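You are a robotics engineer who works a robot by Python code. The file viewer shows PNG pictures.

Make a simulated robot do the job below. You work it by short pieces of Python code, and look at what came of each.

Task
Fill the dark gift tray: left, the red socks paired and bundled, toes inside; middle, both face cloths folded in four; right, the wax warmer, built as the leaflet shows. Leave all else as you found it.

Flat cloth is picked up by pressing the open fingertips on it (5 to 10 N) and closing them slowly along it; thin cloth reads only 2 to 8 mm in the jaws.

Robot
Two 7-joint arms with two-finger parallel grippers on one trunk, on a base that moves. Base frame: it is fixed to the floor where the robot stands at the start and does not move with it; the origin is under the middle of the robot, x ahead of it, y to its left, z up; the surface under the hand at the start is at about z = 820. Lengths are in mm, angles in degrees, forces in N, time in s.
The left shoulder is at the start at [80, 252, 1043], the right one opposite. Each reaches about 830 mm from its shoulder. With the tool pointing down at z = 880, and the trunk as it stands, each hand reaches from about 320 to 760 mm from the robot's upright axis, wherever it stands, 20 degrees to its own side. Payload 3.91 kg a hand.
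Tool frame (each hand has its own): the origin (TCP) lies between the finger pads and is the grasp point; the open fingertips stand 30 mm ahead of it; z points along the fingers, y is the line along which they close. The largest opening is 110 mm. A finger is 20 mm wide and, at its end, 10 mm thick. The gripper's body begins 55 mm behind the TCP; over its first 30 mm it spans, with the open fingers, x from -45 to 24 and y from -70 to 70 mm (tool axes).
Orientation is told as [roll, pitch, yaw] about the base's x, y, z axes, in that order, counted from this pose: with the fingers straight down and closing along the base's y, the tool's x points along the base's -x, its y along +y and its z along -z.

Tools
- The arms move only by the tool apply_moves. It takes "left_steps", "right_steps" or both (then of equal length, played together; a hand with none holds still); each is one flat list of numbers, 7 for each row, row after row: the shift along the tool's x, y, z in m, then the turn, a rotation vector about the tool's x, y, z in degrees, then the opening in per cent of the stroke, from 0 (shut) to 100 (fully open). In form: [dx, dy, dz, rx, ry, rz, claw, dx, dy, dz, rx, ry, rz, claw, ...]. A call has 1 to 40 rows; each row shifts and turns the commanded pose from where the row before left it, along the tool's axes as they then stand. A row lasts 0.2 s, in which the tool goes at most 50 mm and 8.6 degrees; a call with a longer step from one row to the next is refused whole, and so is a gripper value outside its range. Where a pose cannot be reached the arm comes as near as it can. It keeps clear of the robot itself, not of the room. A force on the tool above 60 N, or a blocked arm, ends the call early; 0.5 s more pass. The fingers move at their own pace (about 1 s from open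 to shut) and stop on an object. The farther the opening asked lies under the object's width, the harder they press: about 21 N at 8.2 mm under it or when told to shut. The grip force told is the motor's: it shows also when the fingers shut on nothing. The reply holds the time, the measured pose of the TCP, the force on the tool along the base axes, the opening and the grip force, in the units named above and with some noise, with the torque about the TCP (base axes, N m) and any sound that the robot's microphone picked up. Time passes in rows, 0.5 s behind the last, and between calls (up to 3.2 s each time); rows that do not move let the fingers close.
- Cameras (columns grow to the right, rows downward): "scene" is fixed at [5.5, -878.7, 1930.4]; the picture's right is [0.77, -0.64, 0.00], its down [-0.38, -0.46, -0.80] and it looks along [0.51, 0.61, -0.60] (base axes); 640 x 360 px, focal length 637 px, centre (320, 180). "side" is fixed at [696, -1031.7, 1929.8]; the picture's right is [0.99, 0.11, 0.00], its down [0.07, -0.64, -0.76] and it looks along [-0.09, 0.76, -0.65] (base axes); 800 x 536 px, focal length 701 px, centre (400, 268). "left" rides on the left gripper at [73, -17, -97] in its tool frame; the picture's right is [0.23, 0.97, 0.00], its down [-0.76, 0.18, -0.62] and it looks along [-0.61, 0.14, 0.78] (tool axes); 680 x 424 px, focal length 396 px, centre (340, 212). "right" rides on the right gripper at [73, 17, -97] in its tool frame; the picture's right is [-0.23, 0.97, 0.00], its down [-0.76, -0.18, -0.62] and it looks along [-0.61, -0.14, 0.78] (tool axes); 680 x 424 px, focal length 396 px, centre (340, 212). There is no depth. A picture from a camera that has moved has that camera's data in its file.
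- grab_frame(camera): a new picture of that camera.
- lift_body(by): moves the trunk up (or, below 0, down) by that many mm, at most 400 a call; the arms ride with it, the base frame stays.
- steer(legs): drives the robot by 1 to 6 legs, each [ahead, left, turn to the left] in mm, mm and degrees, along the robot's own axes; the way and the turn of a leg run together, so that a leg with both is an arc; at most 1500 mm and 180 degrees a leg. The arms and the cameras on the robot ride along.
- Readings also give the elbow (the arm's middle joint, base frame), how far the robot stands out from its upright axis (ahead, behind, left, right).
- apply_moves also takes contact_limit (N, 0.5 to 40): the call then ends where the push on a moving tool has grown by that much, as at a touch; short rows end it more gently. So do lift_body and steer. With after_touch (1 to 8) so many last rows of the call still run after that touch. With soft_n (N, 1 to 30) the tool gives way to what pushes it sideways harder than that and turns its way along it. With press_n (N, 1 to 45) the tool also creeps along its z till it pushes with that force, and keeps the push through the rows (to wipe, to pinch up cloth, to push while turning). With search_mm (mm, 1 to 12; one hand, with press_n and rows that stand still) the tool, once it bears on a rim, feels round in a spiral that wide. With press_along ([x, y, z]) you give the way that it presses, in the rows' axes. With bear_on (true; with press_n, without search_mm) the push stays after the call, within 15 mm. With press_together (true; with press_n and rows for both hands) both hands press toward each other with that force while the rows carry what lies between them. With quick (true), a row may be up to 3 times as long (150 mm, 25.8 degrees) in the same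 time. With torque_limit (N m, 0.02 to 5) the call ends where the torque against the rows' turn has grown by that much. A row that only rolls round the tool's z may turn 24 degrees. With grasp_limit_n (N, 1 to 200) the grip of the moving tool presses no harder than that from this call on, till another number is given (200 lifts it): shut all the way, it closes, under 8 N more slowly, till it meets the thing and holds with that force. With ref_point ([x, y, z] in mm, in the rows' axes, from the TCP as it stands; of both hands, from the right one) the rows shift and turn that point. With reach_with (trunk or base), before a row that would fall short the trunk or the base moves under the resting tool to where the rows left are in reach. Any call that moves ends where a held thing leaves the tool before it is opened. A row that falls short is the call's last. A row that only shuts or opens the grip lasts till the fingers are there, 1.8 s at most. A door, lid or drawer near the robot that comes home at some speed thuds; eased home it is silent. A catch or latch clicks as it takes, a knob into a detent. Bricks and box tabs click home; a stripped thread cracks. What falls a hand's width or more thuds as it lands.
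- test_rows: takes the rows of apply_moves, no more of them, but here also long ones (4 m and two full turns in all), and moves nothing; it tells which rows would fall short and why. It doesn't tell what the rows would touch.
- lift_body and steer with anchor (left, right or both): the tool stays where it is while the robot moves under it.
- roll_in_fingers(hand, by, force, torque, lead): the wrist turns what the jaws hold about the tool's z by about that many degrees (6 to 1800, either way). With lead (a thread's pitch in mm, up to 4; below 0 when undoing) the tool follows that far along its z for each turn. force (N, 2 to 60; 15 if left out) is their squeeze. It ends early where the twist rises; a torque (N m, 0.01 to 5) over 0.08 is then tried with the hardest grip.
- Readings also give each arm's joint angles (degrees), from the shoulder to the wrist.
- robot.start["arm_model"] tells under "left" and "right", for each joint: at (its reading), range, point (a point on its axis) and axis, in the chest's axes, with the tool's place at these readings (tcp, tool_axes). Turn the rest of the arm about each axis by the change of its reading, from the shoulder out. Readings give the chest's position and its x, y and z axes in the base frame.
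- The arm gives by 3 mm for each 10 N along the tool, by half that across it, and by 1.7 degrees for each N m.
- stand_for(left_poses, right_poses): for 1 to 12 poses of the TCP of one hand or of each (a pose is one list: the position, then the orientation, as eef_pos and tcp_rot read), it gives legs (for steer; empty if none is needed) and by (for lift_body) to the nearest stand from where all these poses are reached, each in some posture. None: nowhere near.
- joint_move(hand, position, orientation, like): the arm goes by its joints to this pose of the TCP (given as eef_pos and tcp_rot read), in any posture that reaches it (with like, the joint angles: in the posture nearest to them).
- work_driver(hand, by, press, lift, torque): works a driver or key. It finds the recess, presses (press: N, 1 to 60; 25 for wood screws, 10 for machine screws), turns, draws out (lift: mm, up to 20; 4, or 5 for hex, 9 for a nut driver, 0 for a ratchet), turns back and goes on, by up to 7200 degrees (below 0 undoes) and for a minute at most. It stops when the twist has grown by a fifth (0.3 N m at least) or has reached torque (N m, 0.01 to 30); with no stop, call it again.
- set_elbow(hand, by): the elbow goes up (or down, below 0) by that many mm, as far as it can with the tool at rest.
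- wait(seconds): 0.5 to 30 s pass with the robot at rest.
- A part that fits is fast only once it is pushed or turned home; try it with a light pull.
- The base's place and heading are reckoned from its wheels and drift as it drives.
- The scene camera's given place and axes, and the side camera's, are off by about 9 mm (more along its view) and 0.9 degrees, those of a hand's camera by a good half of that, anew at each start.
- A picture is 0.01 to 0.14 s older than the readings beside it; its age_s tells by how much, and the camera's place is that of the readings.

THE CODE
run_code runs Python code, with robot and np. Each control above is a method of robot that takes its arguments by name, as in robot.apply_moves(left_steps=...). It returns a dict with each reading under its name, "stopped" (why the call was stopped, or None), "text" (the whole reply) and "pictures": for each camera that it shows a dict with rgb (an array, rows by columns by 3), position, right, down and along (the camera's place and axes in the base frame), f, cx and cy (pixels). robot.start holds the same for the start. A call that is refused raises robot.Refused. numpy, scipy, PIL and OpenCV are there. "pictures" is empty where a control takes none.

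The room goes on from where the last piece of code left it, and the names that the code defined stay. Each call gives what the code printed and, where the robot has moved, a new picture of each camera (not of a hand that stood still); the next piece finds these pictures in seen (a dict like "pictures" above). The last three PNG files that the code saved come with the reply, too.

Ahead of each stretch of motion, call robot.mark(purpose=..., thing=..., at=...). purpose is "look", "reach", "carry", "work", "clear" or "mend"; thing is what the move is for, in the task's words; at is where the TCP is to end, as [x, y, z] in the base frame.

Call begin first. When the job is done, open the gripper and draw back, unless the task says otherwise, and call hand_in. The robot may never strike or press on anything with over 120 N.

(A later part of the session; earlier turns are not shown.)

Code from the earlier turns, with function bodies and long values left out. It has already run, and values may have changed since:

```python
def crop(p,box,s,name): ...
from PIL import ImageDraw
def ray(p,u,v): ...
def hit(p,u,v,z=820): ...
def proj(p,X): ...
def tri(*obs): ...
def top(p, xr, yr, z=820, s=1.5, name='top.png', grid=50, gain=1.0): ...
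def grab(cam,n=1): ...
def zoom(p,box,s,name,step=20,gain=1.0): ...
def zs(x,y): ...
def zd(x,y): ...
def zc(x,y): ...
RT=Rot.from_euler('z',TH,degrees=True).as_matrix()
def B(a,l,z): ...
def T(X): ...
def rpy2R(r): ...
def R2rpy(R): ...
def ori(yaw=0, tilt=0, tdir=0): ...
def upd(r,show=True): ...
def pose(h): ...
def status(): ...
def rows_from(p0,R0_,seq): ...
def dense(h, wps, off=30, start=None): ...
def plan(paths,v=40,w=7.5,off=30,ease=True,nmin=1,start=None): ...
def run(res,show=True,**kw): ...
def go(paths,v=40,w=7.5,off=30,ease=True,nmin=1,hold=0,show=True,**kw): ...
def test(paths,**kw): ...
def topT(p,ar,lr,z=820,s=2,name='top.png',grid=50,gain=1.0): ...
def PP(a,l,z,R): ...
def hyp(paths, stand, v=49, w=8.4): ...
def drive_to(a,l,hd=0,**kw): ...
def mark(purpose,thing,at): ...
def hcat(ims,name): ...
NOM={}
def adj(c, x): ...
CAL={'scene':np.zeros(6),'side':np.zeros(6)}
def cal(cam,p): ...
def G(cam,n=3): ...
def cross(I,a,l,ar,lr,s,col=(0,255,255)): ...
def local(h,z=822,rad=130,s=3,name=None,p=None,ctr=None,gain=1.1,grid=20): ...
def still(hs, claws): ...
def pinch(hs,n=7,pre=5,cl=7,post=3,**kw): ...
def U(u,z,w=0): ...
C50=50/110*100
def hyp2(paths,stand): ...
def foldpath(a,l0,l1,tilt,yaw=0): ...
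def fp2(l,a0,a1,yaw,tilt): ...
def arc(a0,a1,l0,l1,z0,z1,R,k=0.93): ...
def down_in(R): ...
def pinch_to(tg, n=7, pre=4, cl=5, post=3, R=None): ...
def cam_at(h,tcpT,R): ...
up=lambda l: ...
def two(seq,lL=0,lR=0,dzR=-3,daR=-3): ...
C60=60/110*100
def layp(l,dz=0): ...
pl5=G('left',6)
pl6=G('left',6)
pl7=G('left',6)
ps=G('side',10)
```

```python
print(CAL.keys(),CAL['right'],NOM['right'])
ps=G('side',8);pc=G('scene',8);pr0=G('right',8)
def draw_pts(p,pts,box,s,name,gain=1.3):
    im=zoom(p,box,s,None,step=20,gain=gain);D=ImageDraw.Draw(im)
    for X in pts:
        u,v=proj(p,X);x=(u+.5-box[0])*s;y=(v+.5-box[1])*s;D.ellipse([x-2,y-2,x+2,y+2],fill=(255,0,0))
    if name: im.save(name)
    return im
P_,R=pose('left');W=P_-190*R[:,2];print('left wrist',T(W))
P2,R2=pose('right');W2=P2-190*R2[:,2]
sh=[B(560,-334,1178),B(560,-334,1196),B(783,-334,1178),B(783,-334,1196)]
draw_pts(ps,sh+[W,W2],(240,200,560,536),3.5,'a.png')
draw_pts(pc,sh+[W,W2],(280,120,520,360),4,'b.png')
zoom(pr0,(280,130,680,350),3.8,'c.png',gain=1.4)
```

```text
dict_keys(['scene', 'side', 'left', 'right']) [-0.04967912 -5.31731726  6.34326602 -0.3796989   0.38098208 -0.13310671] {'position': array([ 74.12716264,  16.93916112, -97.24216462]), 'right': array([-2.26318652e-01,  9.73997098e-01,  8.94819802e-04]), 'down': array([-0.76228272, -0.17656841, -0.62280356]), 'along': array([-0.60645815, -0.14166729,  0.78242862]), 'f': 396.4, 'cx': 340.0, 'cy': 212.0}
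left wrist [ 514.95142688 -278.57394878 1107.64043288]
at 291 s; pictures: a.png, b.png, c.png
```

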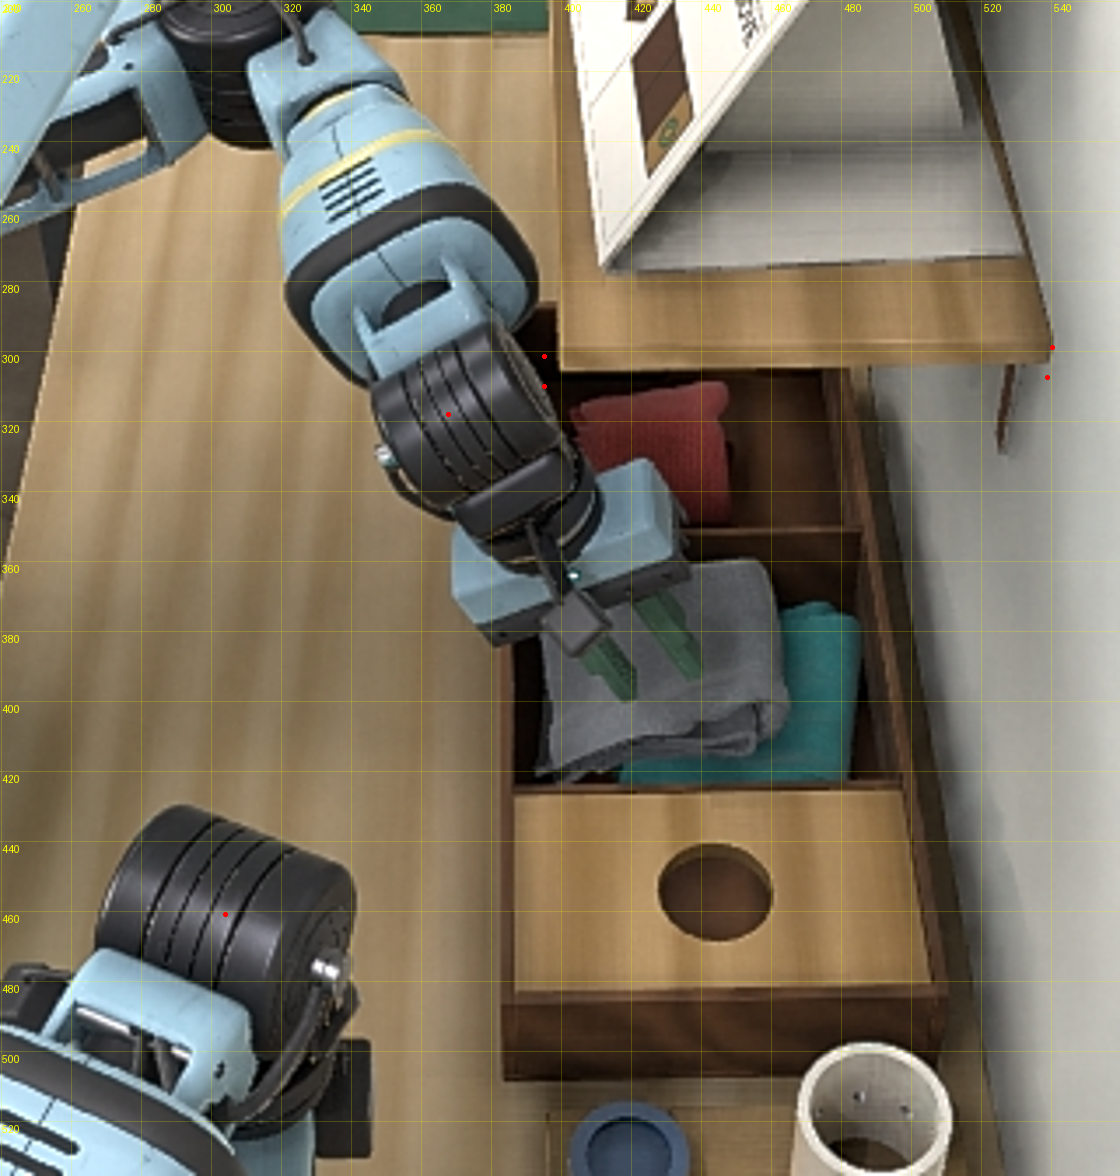

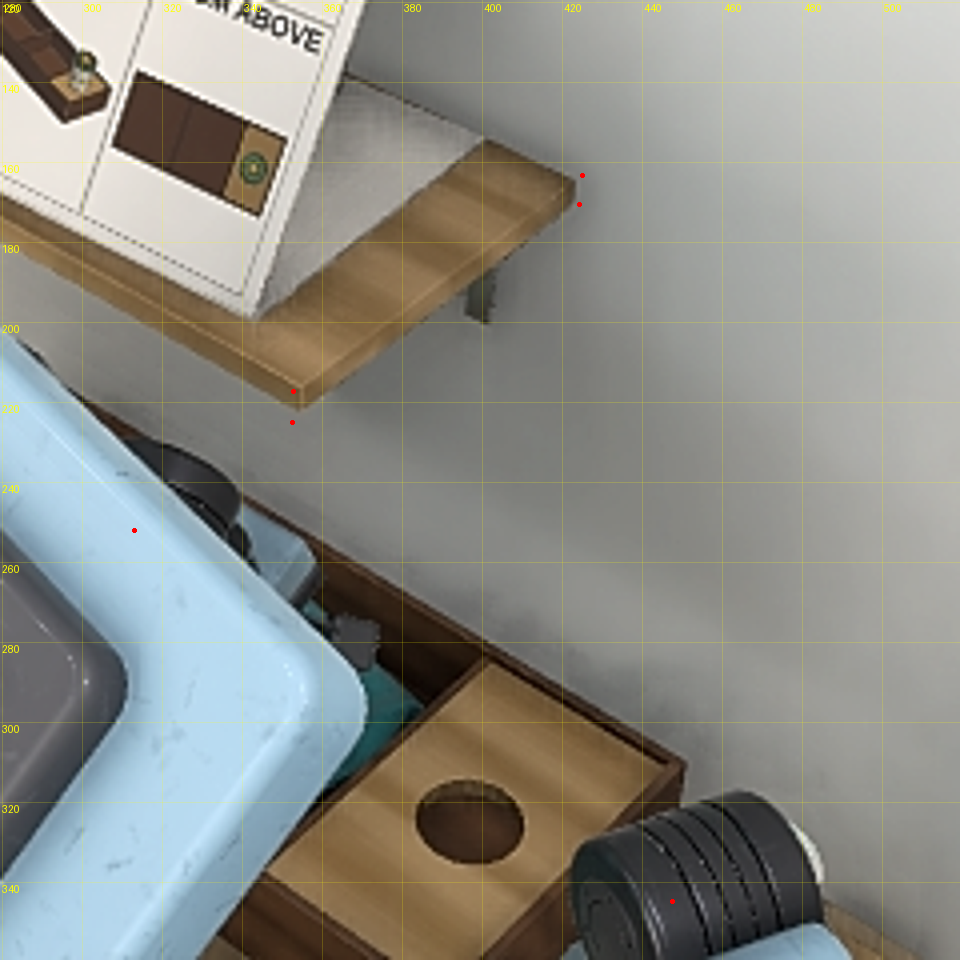

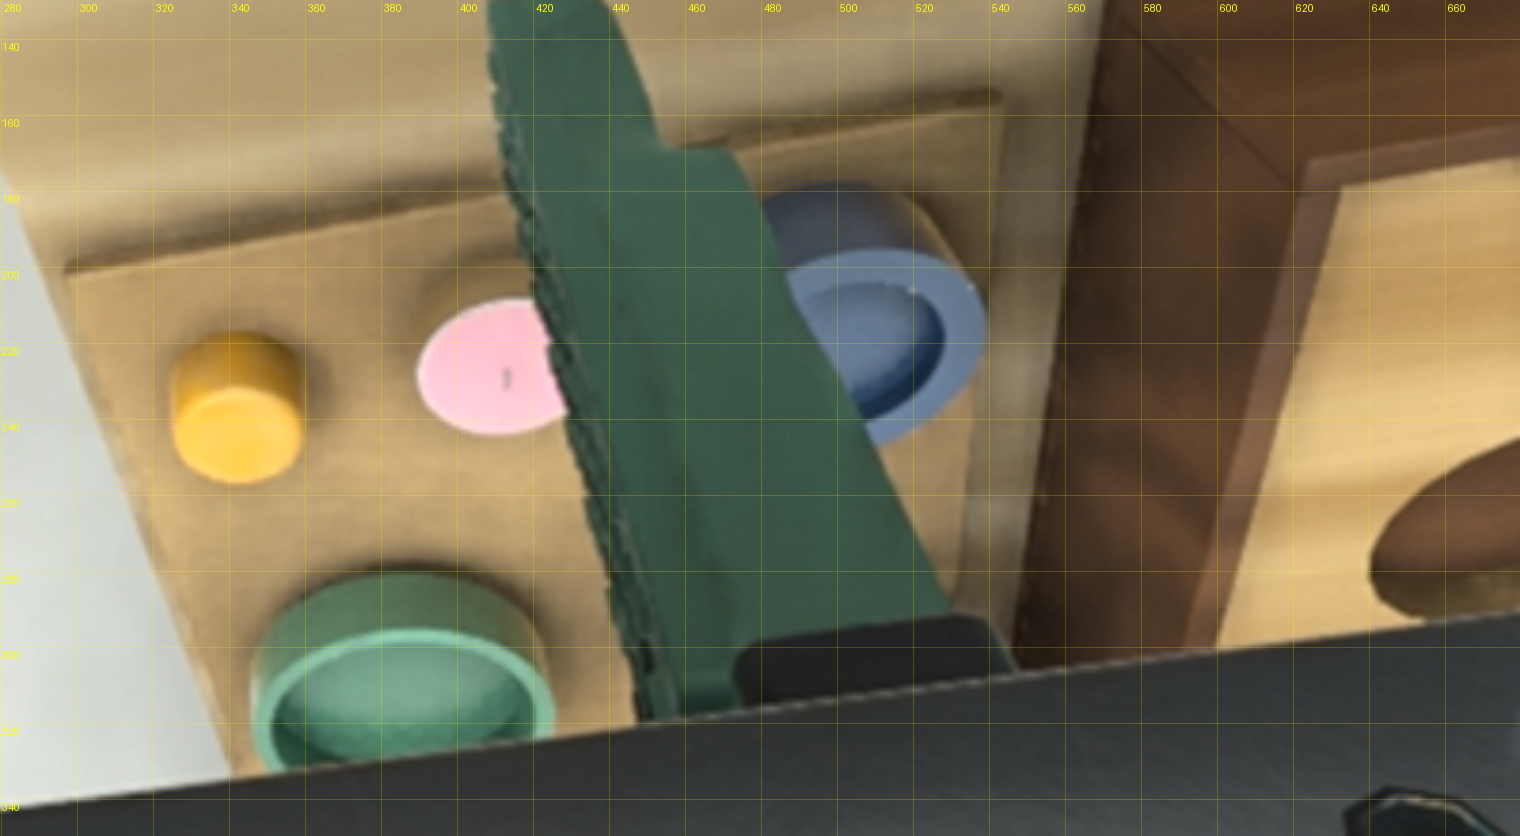

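```python
pc=G('scene',16)
zoom(pc,(235,10,400,130),9,'a.png',step=0,gain=1.25)
zoom(pc,(190,65,360,180),9,'b.png',step=0,gain=1.25)
```

```text
at 291 s; pictures: a.png, b.png
```

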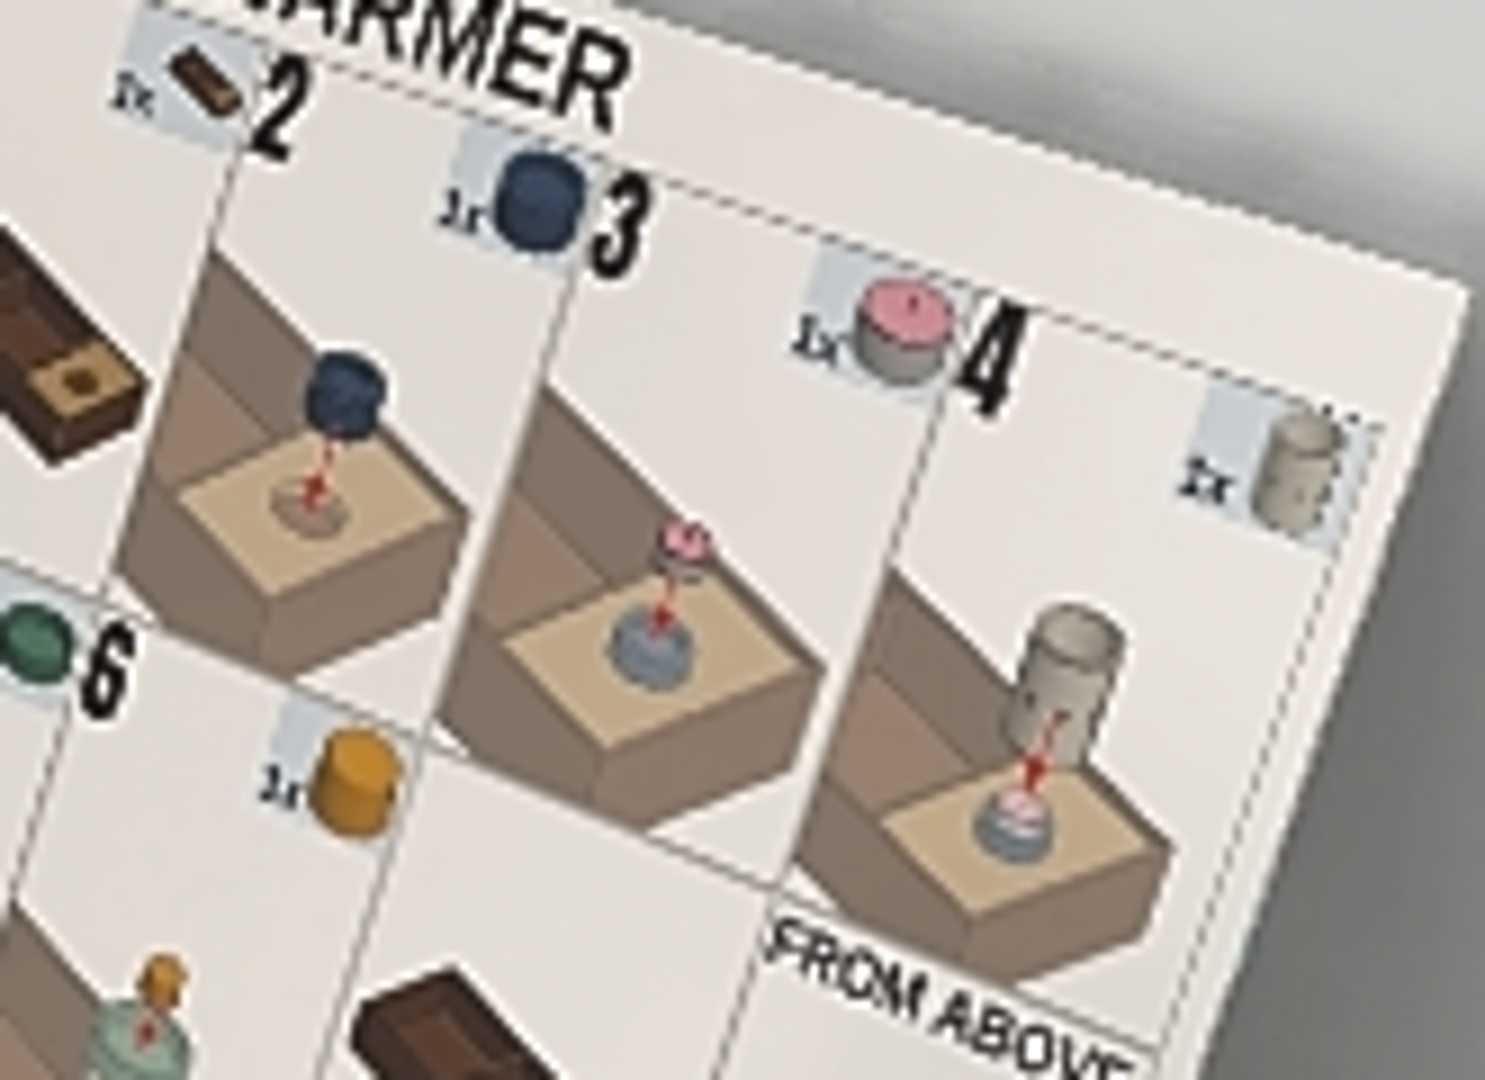

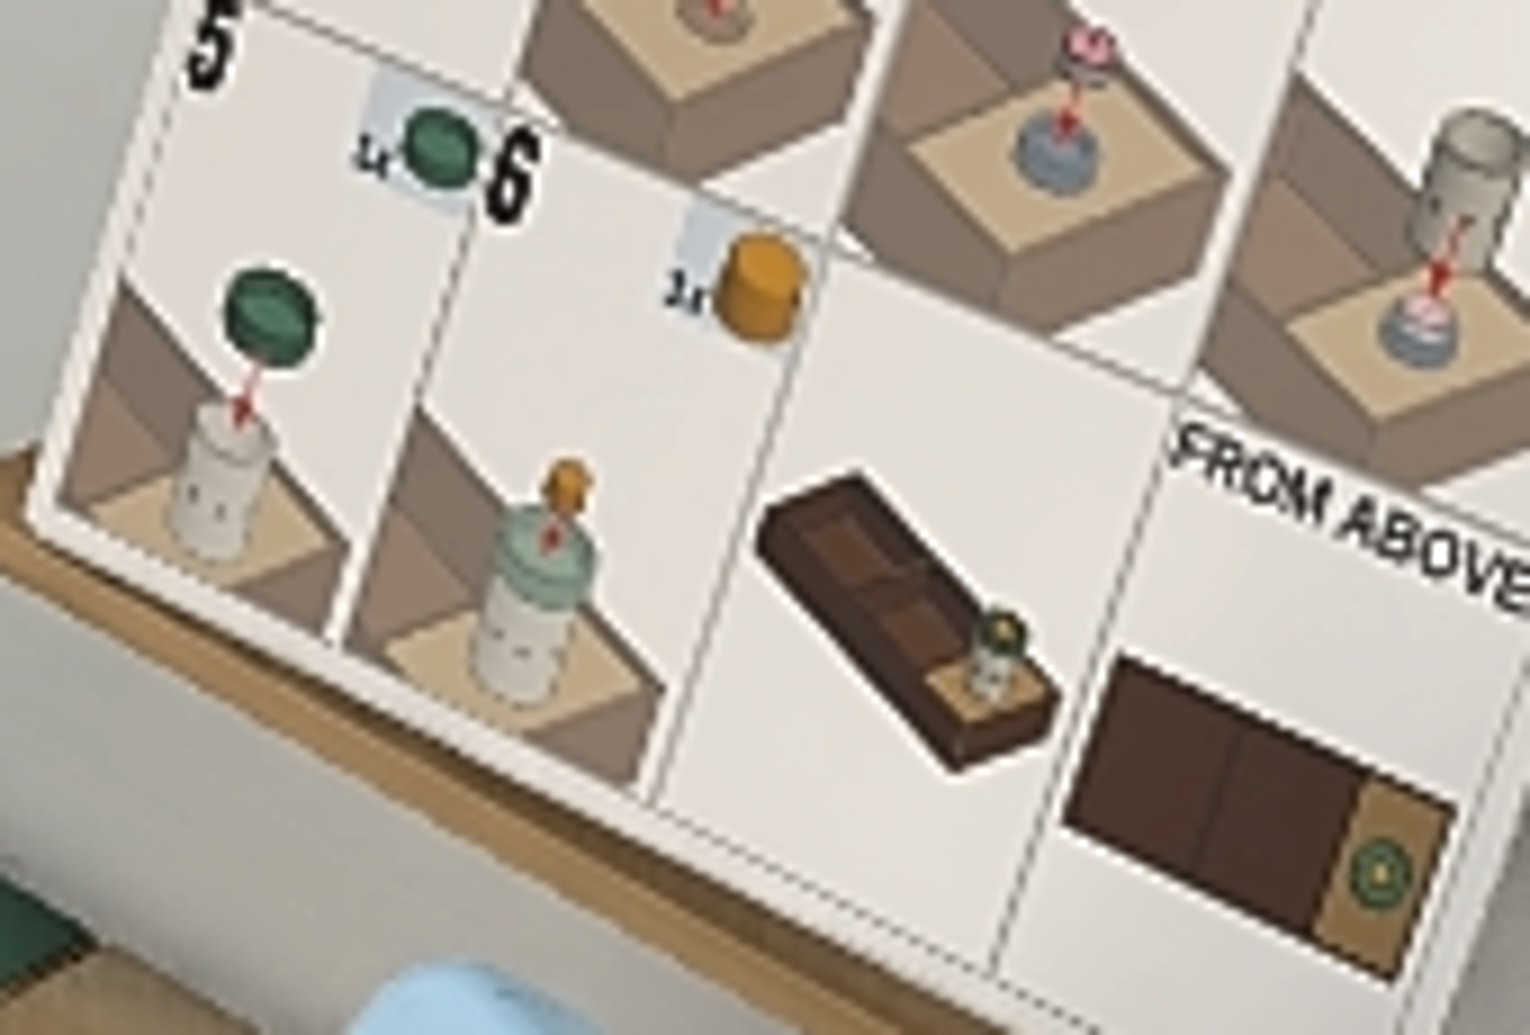

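```python
RW=ori(90,15,90)
C70=70/110*100
RL=ori(-25,30,-25)
P={'left':[(B(560,-280,940),ori(80,27,0),40),(B(505,-290,975),ori(30,27,-10),70),(B(490,-305,985),RL,100)],
   'right':[(B(470,-595,968),ori(15,3,15),C50),(B(540,-555,958),ori(55,9,55),C60),(B(592,-522,940),RW,C70)]}
t=robot.test_rows(**plan(P,v=35,w=7.5));print(t['text'])
def camT(h,tip,R): return cam_at(h,np.array(tip)-30*T(R[:,2]),R)
cL=camT('left',(490,-305,985),RL);cR=camT('right',(592,-522,940),RW)
for nm,X in dict(hole=(640,-390,887),top=(640,-390,975),holder=(595,-500,858),tea=(595,-575,845),shade=(705,-525,900),dish=(690,-600,850)).items():
    print(nm,np.round(proj(cL,B(*X))),np.round(proj(cR,B(*X))))
```

```text
every row is in reach
hole [300. 145.] [308. 247.]
top [282. 246.] [310. 377.]
holder [163.  91.] [333.  81.]
tea [96. 84.] [288. -99.]
shade [198. 192.] [ 85. 145.]
dish [144. 146.] [  18. -103.]
at 291 s; pictures: scene, side
```

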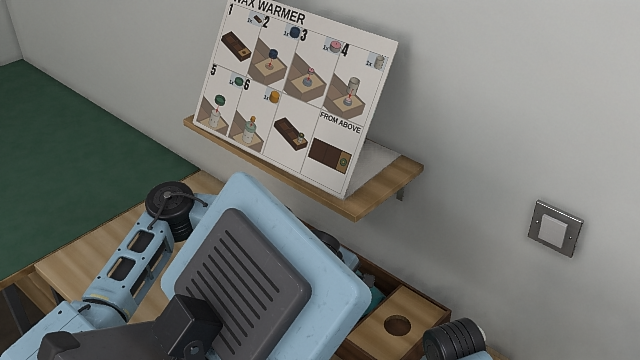

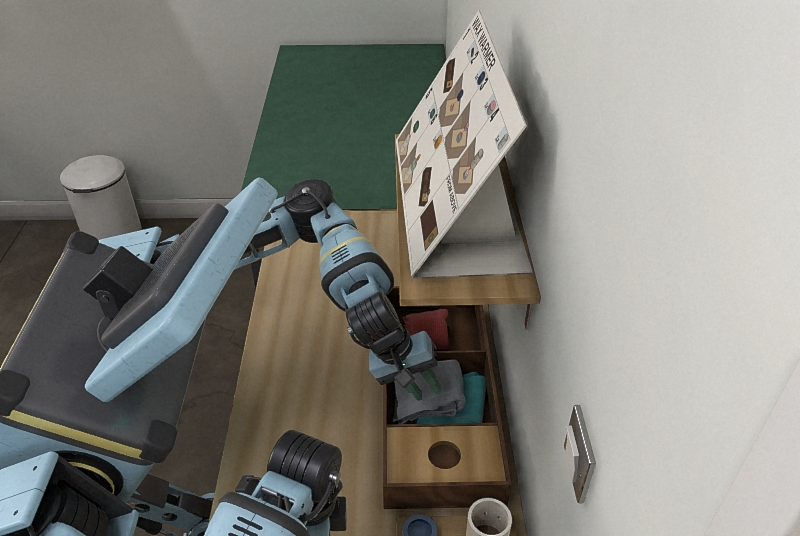

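```python
mark('reach','wax warmer: blue holder',B(595,-508,874))
go(P,v=35,w=7.5)
r1=G('right',8);l1=G('left',8)
zoom(r1,(0,0,680,380),2.3,'a.png',step=20,gain=1.3)
zoom(l1,(40,20,440,290),3.6,'b.png',step=20,gain=1.1)
```

```text
t 295.1 stopped: None base [67.2, -355.1, 8.0] chest z 1061.5
  left tcpT [ 476.6 -299.3 1010.1] tipT [ 490.2 -305.6  984.1] rpy [0.0, -29.9, -16.7] F [0.0, -0.1, -0.4] gap 107.8 grip 0.1 elbT [ 362.   48. 1173.] q [148, 33, -92, 124, -94, 76, -111]
  right tcpT [ 592.3 -530.7  968.5] tipT [ 592.3 -522.9  939.5] rpy [0.0, -15.1, 97.9] F [0.2, -0.5, 0.2] gap 70.1 grip 0.1 elbT [ 376. -792. 1095.] q [132, 38, -86, 87, 106, -88, -39]
  >> left joints allow a turn about the tool's z of: [60.0, -280.0]
  >> right joints allow a turn about the tool's z of: [230.0, -130.0]
at 295 s; pictures: scene, right, left, side, a.png, b.png
```

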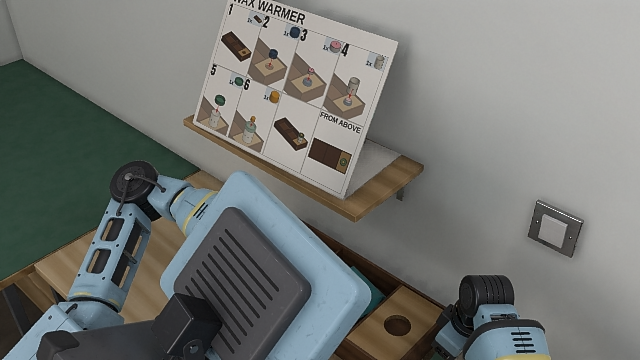

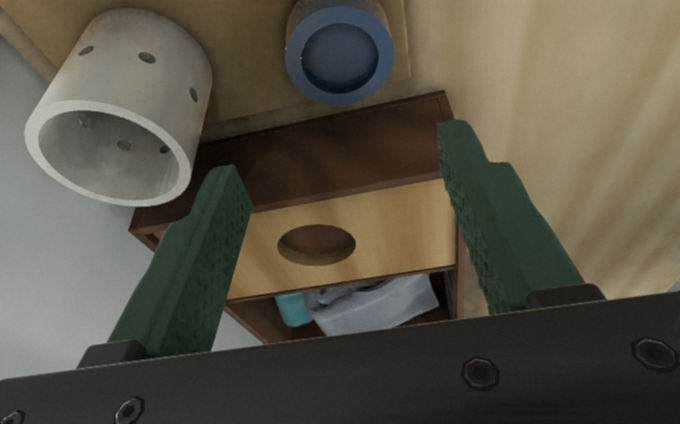

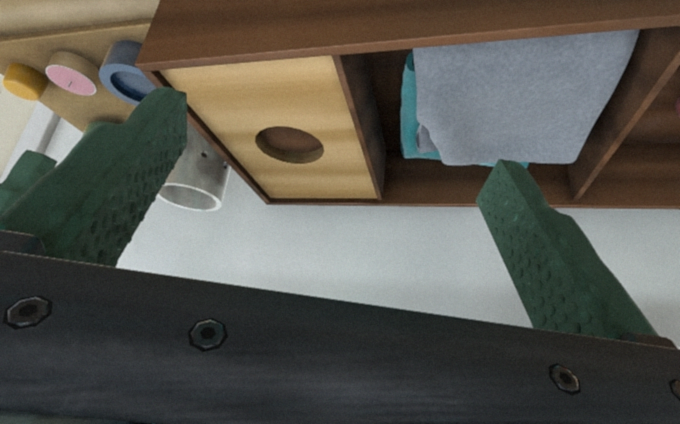

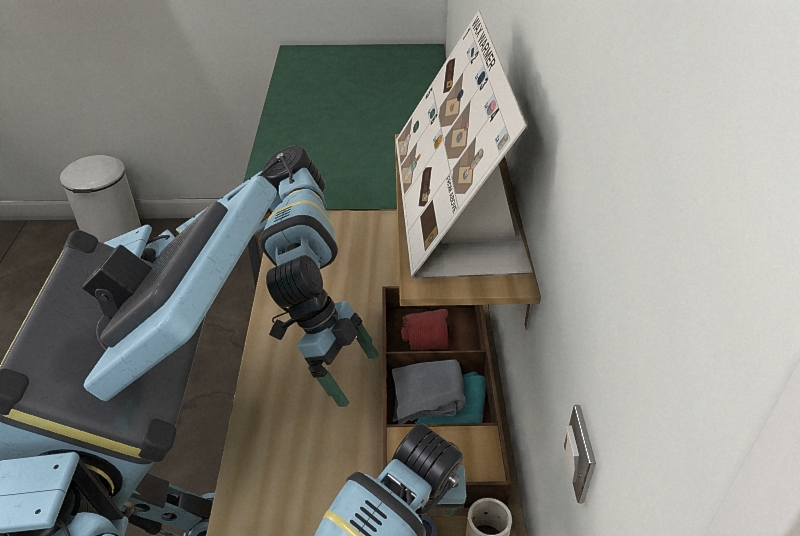

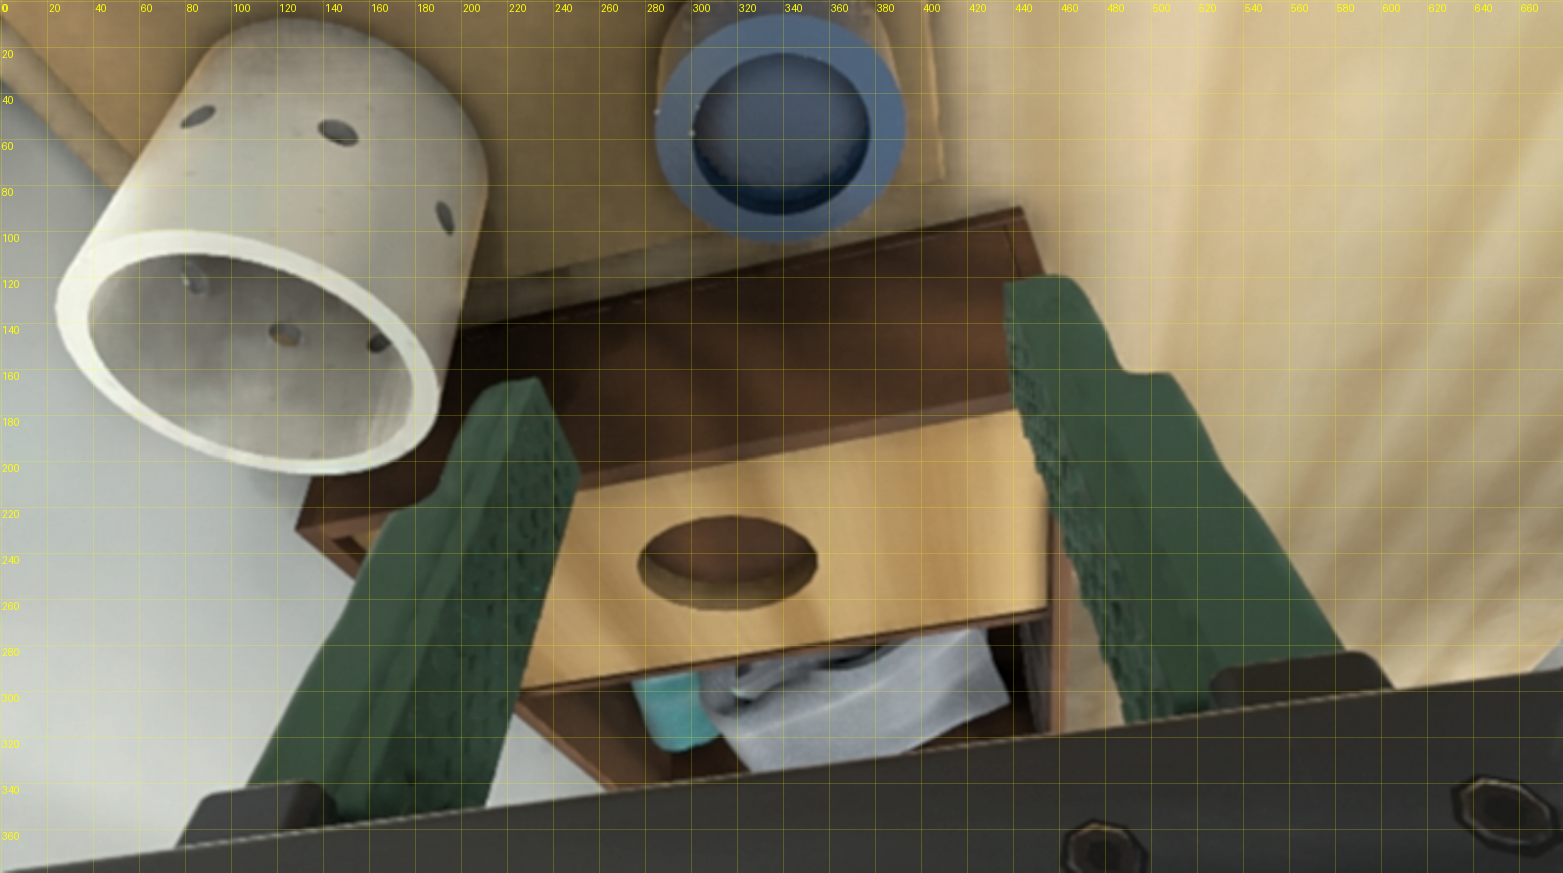

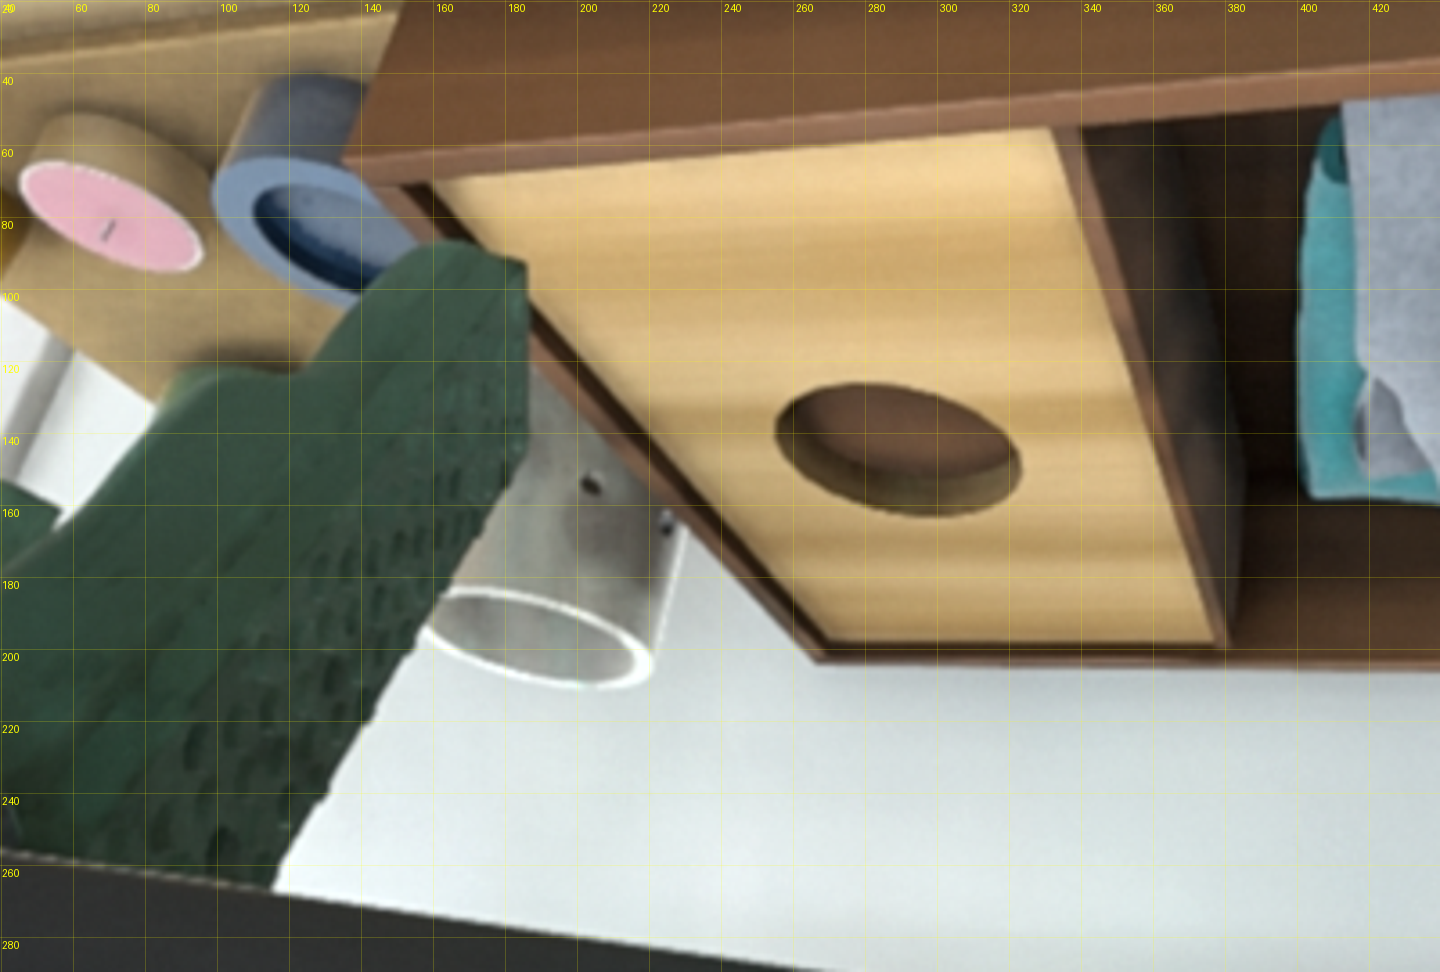

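```python
from scipy.ndimage import map_coordinates, gaussian_filter
from scipy.optimize import least_squares
def projN(p,X):
    d=X-np.array(p['position']);z=d@np.array(p['along'])
    return np.c_[p['cx']+p['f']*(d@np.array(p['right']))/z,p['cy']+p['f']*(d@np.array(p['down']))/z]
def circ(c,th): # c=(a,l,z,r) table axes
    return np.c_[c[0]+c[3]*np.cos(th),c[1]+c[3]*np.sin(th),np.full(len(th),c[2])]@RT.T
def edges(p,c,arcs=((0,360),),k=3,step=4,sig=0.7,thr=3,sign=0):
    th=np.radians(np.concatenate([np.arange(a,b,step) for a,b in arcs]))
    U=projN(p,circ(c,th));t=projN(p,circ(c,th+0.01))-U;t/=np.linalg.norm(t,axis=1)[:,None];n=np.c_[t[:,1],-t[:,0]]
    ctr=projN(p,B(*c[:3])[None])[0];n*=np.sign(((U-ctr)*n).sum(1))[:,None]
    im=gaussian_filter(p['rgb'].astype(float),(sig,sig,0));s=np.arange(-k,k+.01,.1);out=[]
    H,W=im.shape[:2]
    for u,nn,tt in zip(U,n,t):
        if not(k+2<u[0]<W-k-3 and k+2<u[1]<H-k-3): continue
        prof=0
        for o in(-1,0,1):
            q=u+s[:,None]*nn+o*tt
            prof=prof+np.stack([map_coordinates(im[:,:,ch],[q[:,1],q[:,0]],order=1) for ch in range(3)],1)/3
        prof=gaussian_filter(prof,(4,0),mode='nearest');d=np.gradient(prof,axis=0)*10
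        g=np.linalg.norm(d,axis=1) if sign==0 else sign*d.sum(1)/1.732
        i=g.argmax()
        if 2<i<len(s)-3 and g[i]>thr: out.append(u+s[i]*nn)
    return np.array(out)
def resid(p,E,c):
    th=np.radians(np.arange(0,360,.5));U=projN(p,circ(c,th))
    D=np.linalg.norm(E[:,None]-U[None],axis=2);j=D.argmin(1);t=U[(j+1)%len(th)]-U[j-1];t/=np.linalg.norm(t,axis=1)[:,None]
    return (E-U[j])[:,0]*t[:,1]-(E-U[j])[:,1]*t[:,0]
def fitE(obs,c,free):
    c=np.array(c,float)
    def f(x):
        q=c.copy();q[free]=x;return np.concatenate([resid(p,E,q) for p,E in obs])
    r=least_squares(f,c[free],loss='cauchy',f_scale=0.4);c[free]=r.x
    return c,float(np.median(abs(r.fun)))
def fit1(p,c,free=(0,1,3),ks=(6,3,2),**kw):
    free=list(free)
    for k in ks:
        E=edges(p,c,k=k,**kw);c,e=fitE([(p,E)],c,free)
    return c,E,e
def guess(p,u,v,z,r): x=T(hit(p,u,v,z));return [x[0],x[1],z,r]
def showc(p,cs,box,s,name,Es=(),gain=1.2):
    im=zoom(p,box,s,None,step=0,gain=gain);D=ImageDraw.Draw(im)
    for c in cs:
        for u,v in projN(p,circ(c,np.radians(np.arange(0,360,5)))):
            x=(u+.5-box[0])*s;y=(v+.5-box[1])*s;D.ellipse([x-1,y-1,x+1,y+1],fill=(255,0,0))
    for E in Es:
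        for u,v in E:
            x=(u+.5-box[0])*s;y=(v+.5-box[1])*s;D.ellipse([x-1,y-1,x+1,y+1],fill=(0,255,0))
    if name: im.save(name)
    return im
print(proj(r1,B(640,-390,887)),projN(r1,B(640,-390,887)[None]))
F={}
for nm,p,(u,v,z,r) in [('hole_r',r1,(316,244,885,27.5)),('hold_o',r1,(339,55,858,27)),('hold_i',r1,(339,57,858,19.5)),('sh_o',r1,(112,152,905,33)),('sh_i',r1,(112,154,905,28)),('hole_l',l1,(289,144,888,27.5)),('tea_l',l1,(70,80,848,19))]:
    F[nm]=fit1(p,guess(p,u,v,z,r));print(nm,F[nm][0].round(2),len(F[nm][1]),round(F[nm][2],2))
showc(r1,[F[k][0] for k in('hole_r','hold_o','hold_i','sh_o','sh_i')],(0,0,420,290),3.5,'a.png')
```

```text
[307.29004193 246.98506457] [[307.29004193 246.98506457]]
hole_r [ 634.46 -385.51  885.     28.32] 90 0.11
hold_o [ 588.24 -509.78  858.     27.17] 90 0.16
hold_i [ 588.16 -509.85  858.     19.33] 90 0.1
sh_o [ 694.17 -519.93  905.     31.13] 80 0.67
sh_i [ 694.52 -517.19  905.     28.32] 90 0.29
hole_l [ 638.49 -399.07  888.     28.92] 90 0.11
tea_l [ 584.69 -592.07  848.     19.7 ] 90 0.2
at 295 s; pictures: a.png
```

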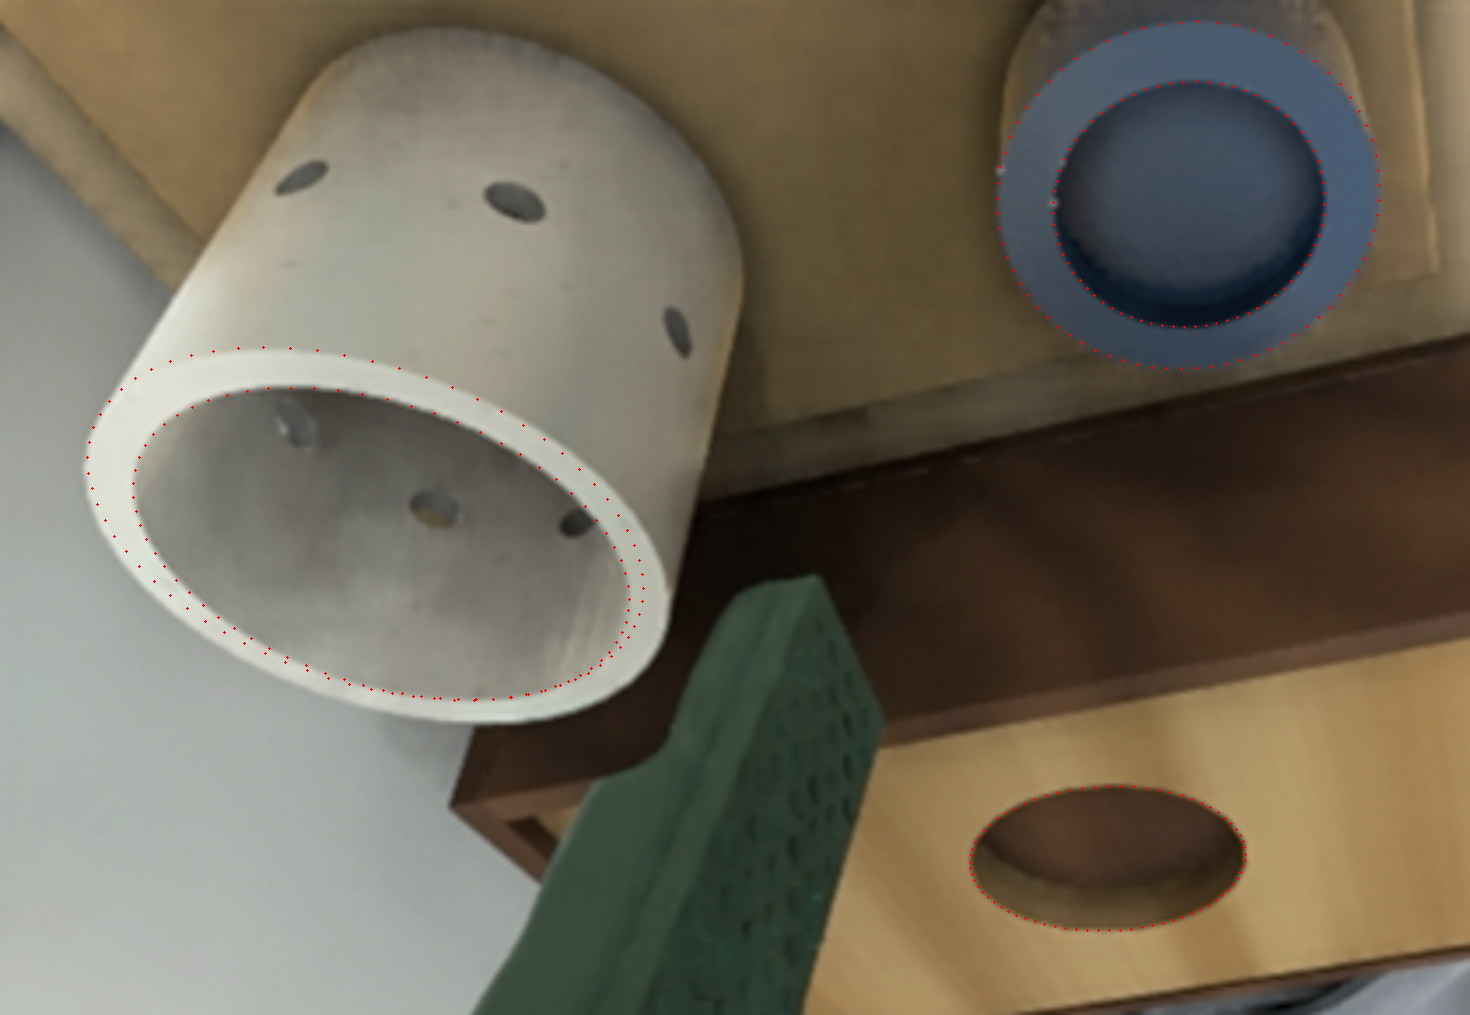

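```python
F['sh_o']=fit1(r1,[*F['sh_i'][0][:3],33],ks=(3,2,2));print(F['sh_o'][0].round(2),F['sh_o'][2])
for nm,p,(u,v,z,r),arcs in [('hold_o0',pr0,(508,221,858,27),((10,185),)),('hold_i0',pr0,(506,223,858,19.3),((20,170),)),('tea0',pr0,(412,226,846,19),((150,390),)),('wax0',pr0,(342,244,852,14),((0,360),)),('dish_o0',pr0,(386,321,850,36),((70,300),)),('dish_i0',pr0,(386,322,850,31),((70,300),))]:
    F[nm]=fit1(p,guess(p,u,v,z,r),arcs=arcs,ks=(3,2,2));print(nm,F[nm][0].round(2),len(F[nm][1]),round(F[nm][2],2))
showc(pr0,[F[k][0] for k in('hold_o0','hold_i0','tea0','wax0','dish_o0','dish_i0')],(300,160,560,345),5.5,'a.png',Es=[F[k][1] for k in('hold_o0','hold_i0','tea0','wax0','dish_o0','dish_i0')])
print('holder o',fitE([(r1,F['hold_o'][1]),(pr0,F['hold_o0'][1])],F['hold_o'][0],[0,1,2,3]))
print('holder i',fitE([(r1,F['hold_i'][1]),(pr0,F['hold_i0'][1])],F['hold_i'][0],[0,1,2,3]))
# bases
hb=fit1(pr0,[*F['hold_o0'][0][:2],830,F['hold_o0'][0][3]],free=[2],arcs=((150,230),),ks=(6,3,2));print('holder base',hb[0].round(2),hb[2])
for k,arc in(('tea0',(160,230)),('wax0',(130,240)),('dish_o0',(130,240))):
    b=fit1(pr0,[*F[k][0][:2],830,F[k][0][3]],free=[2],arcs=(arc,),ks=(6,3,2));print(k,'base',b[0].round(2),b[2])
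b=fit1(r1,[*F['sh_o'][0][:2],830,F['sh_o'][0][3]],free=[2],arcs=((170,300),),ks=(8,3,2));print('shade base',b[0].round(2),b[2])
b=fit1(r1,[*F['hole_r'][0][:2],873,F['hole_r'][0][3]],free=[2],arcs=((30,130),),ks=(5,3,2));print('hole floor',b[0].round(2),b[2])
b=fit1(r1,[*F['hold_i'][0][:2],848,F['hold_i'][0][3]],free=[2],arcs=((30,130),),ks=(5,3,2));print('recess floor',b[0].round(2),b[2])
```

```text
[ 694.34 -517.07  905.     33.34] 0.30383602262710246
hold_o0 [ 587.9  -511.18  858.     27.62] 44 0.11
hold_i0 [ 587.92 -511.63  858.     19.8 ] 38 0.04
tea0 [ 586.08 -577.83  846.     19.06] 60 0.01
wax0 [ 586.95 -636.81  852.     13.85] 90 0.2
dish_o0 [ 700.33 -617.15  850.     34.39] 58 0.1
dish_i0 [ 700.31 -617.15  850.     34.38] 58 0.09
holder o (array([ 588.23237945, -509.73768775,  857.83166432,   27.15788069]), 0.22872986355773994)
holder i (array([ 588.08903433, -510.38234567,  858.77763862,   19.22173264]), 0.16709038283083)
holder base [ 587.9  -511.18  834.49   27.62] 0.09598145970909477
tea0 base [ 586.08 -577.83  779.49   19.06] 0.38758185945881435
wax0 base [ 586.95 -636.81  832.36   13.85] 0.18851177479573808
dish_o0 base [ 700.33 -617.15  822.68   34.39] 0.2864395369330316
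shade base [ 694.34 -517.07  833.44   33.34] 0.4199622906282966
hole floor [ 634.46 -385.51  874.48   28.32] 0.33848949789171573
recess floor [ 588.16 -509.85  848.24   19.33] 0.29540076937181553
at 295 s; pictures: a.png
```

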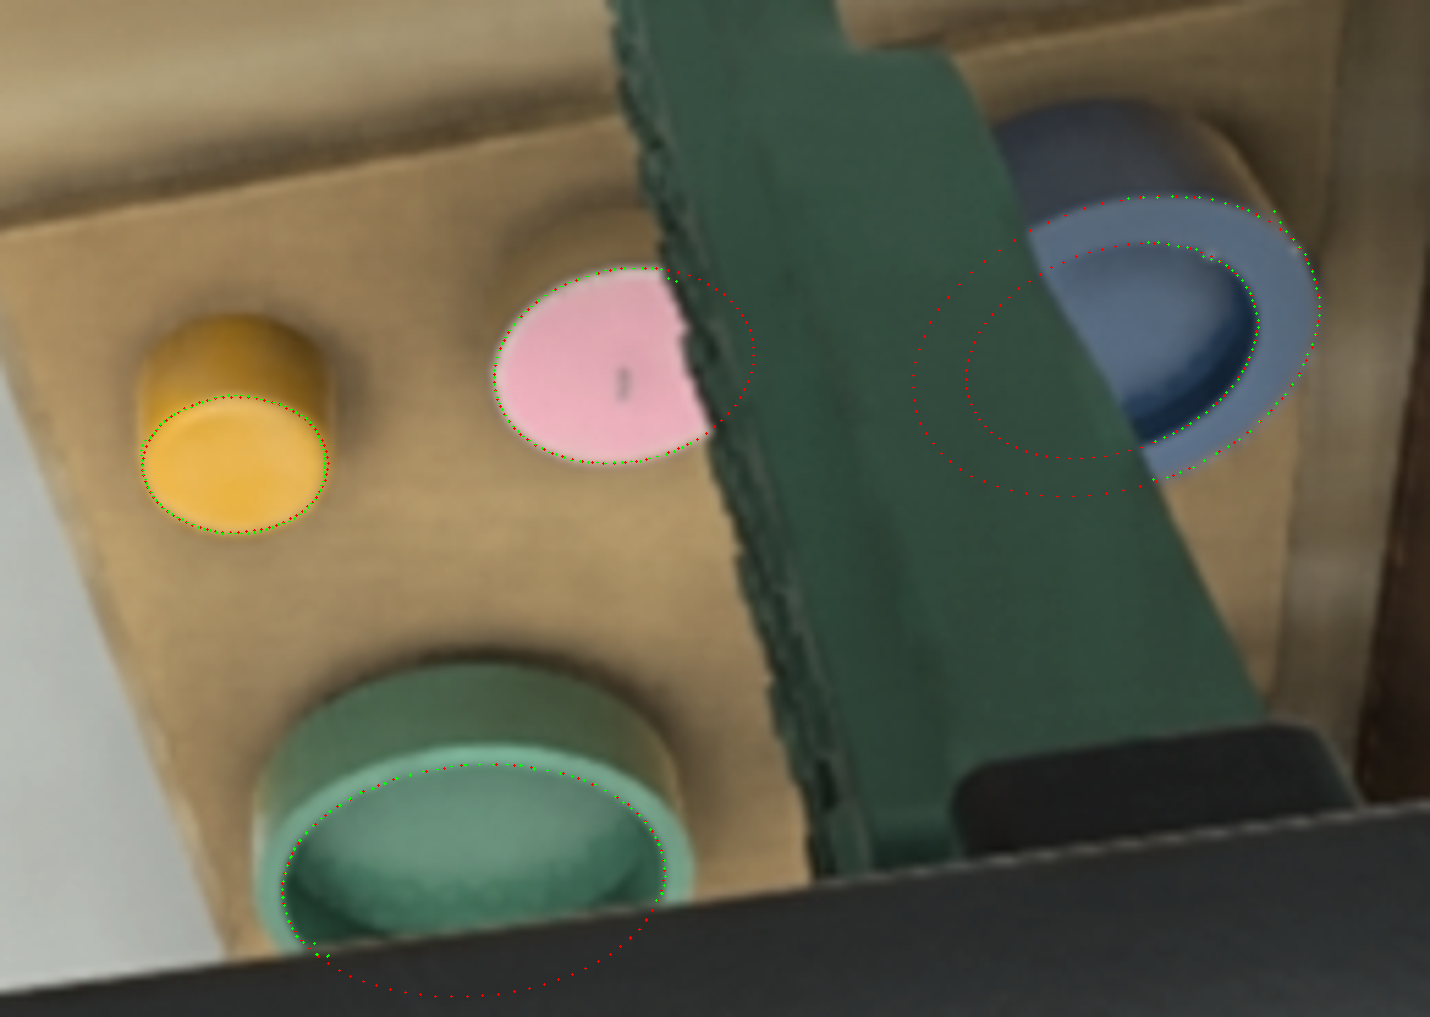

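```python
mark('reach','wax warmer: blue holder',B(588,-516.5,878))
go({'right':[(B(588.5,-511,885),RW,C70),(B(588.1,-508.8,849),RW,C70)]},v=25,w=5)
r2=G('right',8)
c=[588.1,-510,858,27.2]
F['hold_o2']=fit1(r2,c,arcs=((35,145),(215,325)),ks=(5,3,2));F['hold_i2']=fit1(r2,[*c[:3],19.3],arcs=((0,360),),ks=(5,3,2))
for k in('hold_o2','hold_i2'): print(k,F[k][0].round(2),len(F[k][1]),F[k][2])
print('i',fitE([(r1,F['hold_i'][1]),(r2,F['hold_i2'][1])],F['hold_i'][0],[0,1,2,3]))
print('o',fitE([(r1,F['hold_o'][1]),(r2,F['hold_o2'][1])],F['hold_o'][0],[0,1,2,3]))
showc(r2,[F['hold_o2'][0],F['hold_i2'][0]],(180,30,520,300),4,'a.png',gain=1.4)
```

```text
t 296.7 stopped: None base [67.2, -355.2, 8.0] chest z 1055.5
  left tcpT [ 476.4 -299.3 1010.5] tipT [ 490.  -305.6  984.5] rpy [0.0, -30.0, -16.7] F [0.1, -0.3, -0.6] gap 107.8 grip 0.1 elbT [ 362.   48. 1170.] q [148, 33, -91, 124, -93, 77, -111]
  right tcpT [ 587.1 -515.7  878.6] tipT [ 587.2 -507.9  849.6] rpy [-0.1, -15.1, 97.9] F [0.4, -0.5, -0.3] gap 70.1 grip 0.0 elbT [ 378. -793. 1051.] q [124, 38, -89, 91, 100, -80, -37]
  >> right joints allow a turn about the tool's z of: [210.0, -130.0]
hold_o2 [ 586.81 -513.78  858.     26.29] 53 0.20563445985515777
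hold_i2 [ 588.61 -508.69  858.     21.36] 45 0.7362491468884695
i (array([ 587.77003437, -512.97427279,  862.8645349 ,   18.80606114]), 0.17793180200886732)
o (array([ 588.88772497, -504.26562255,  849.42491008,   28.54979017]), 0.28696446180341423)
at 297 s; pictures: scene, right, side, a.png
```

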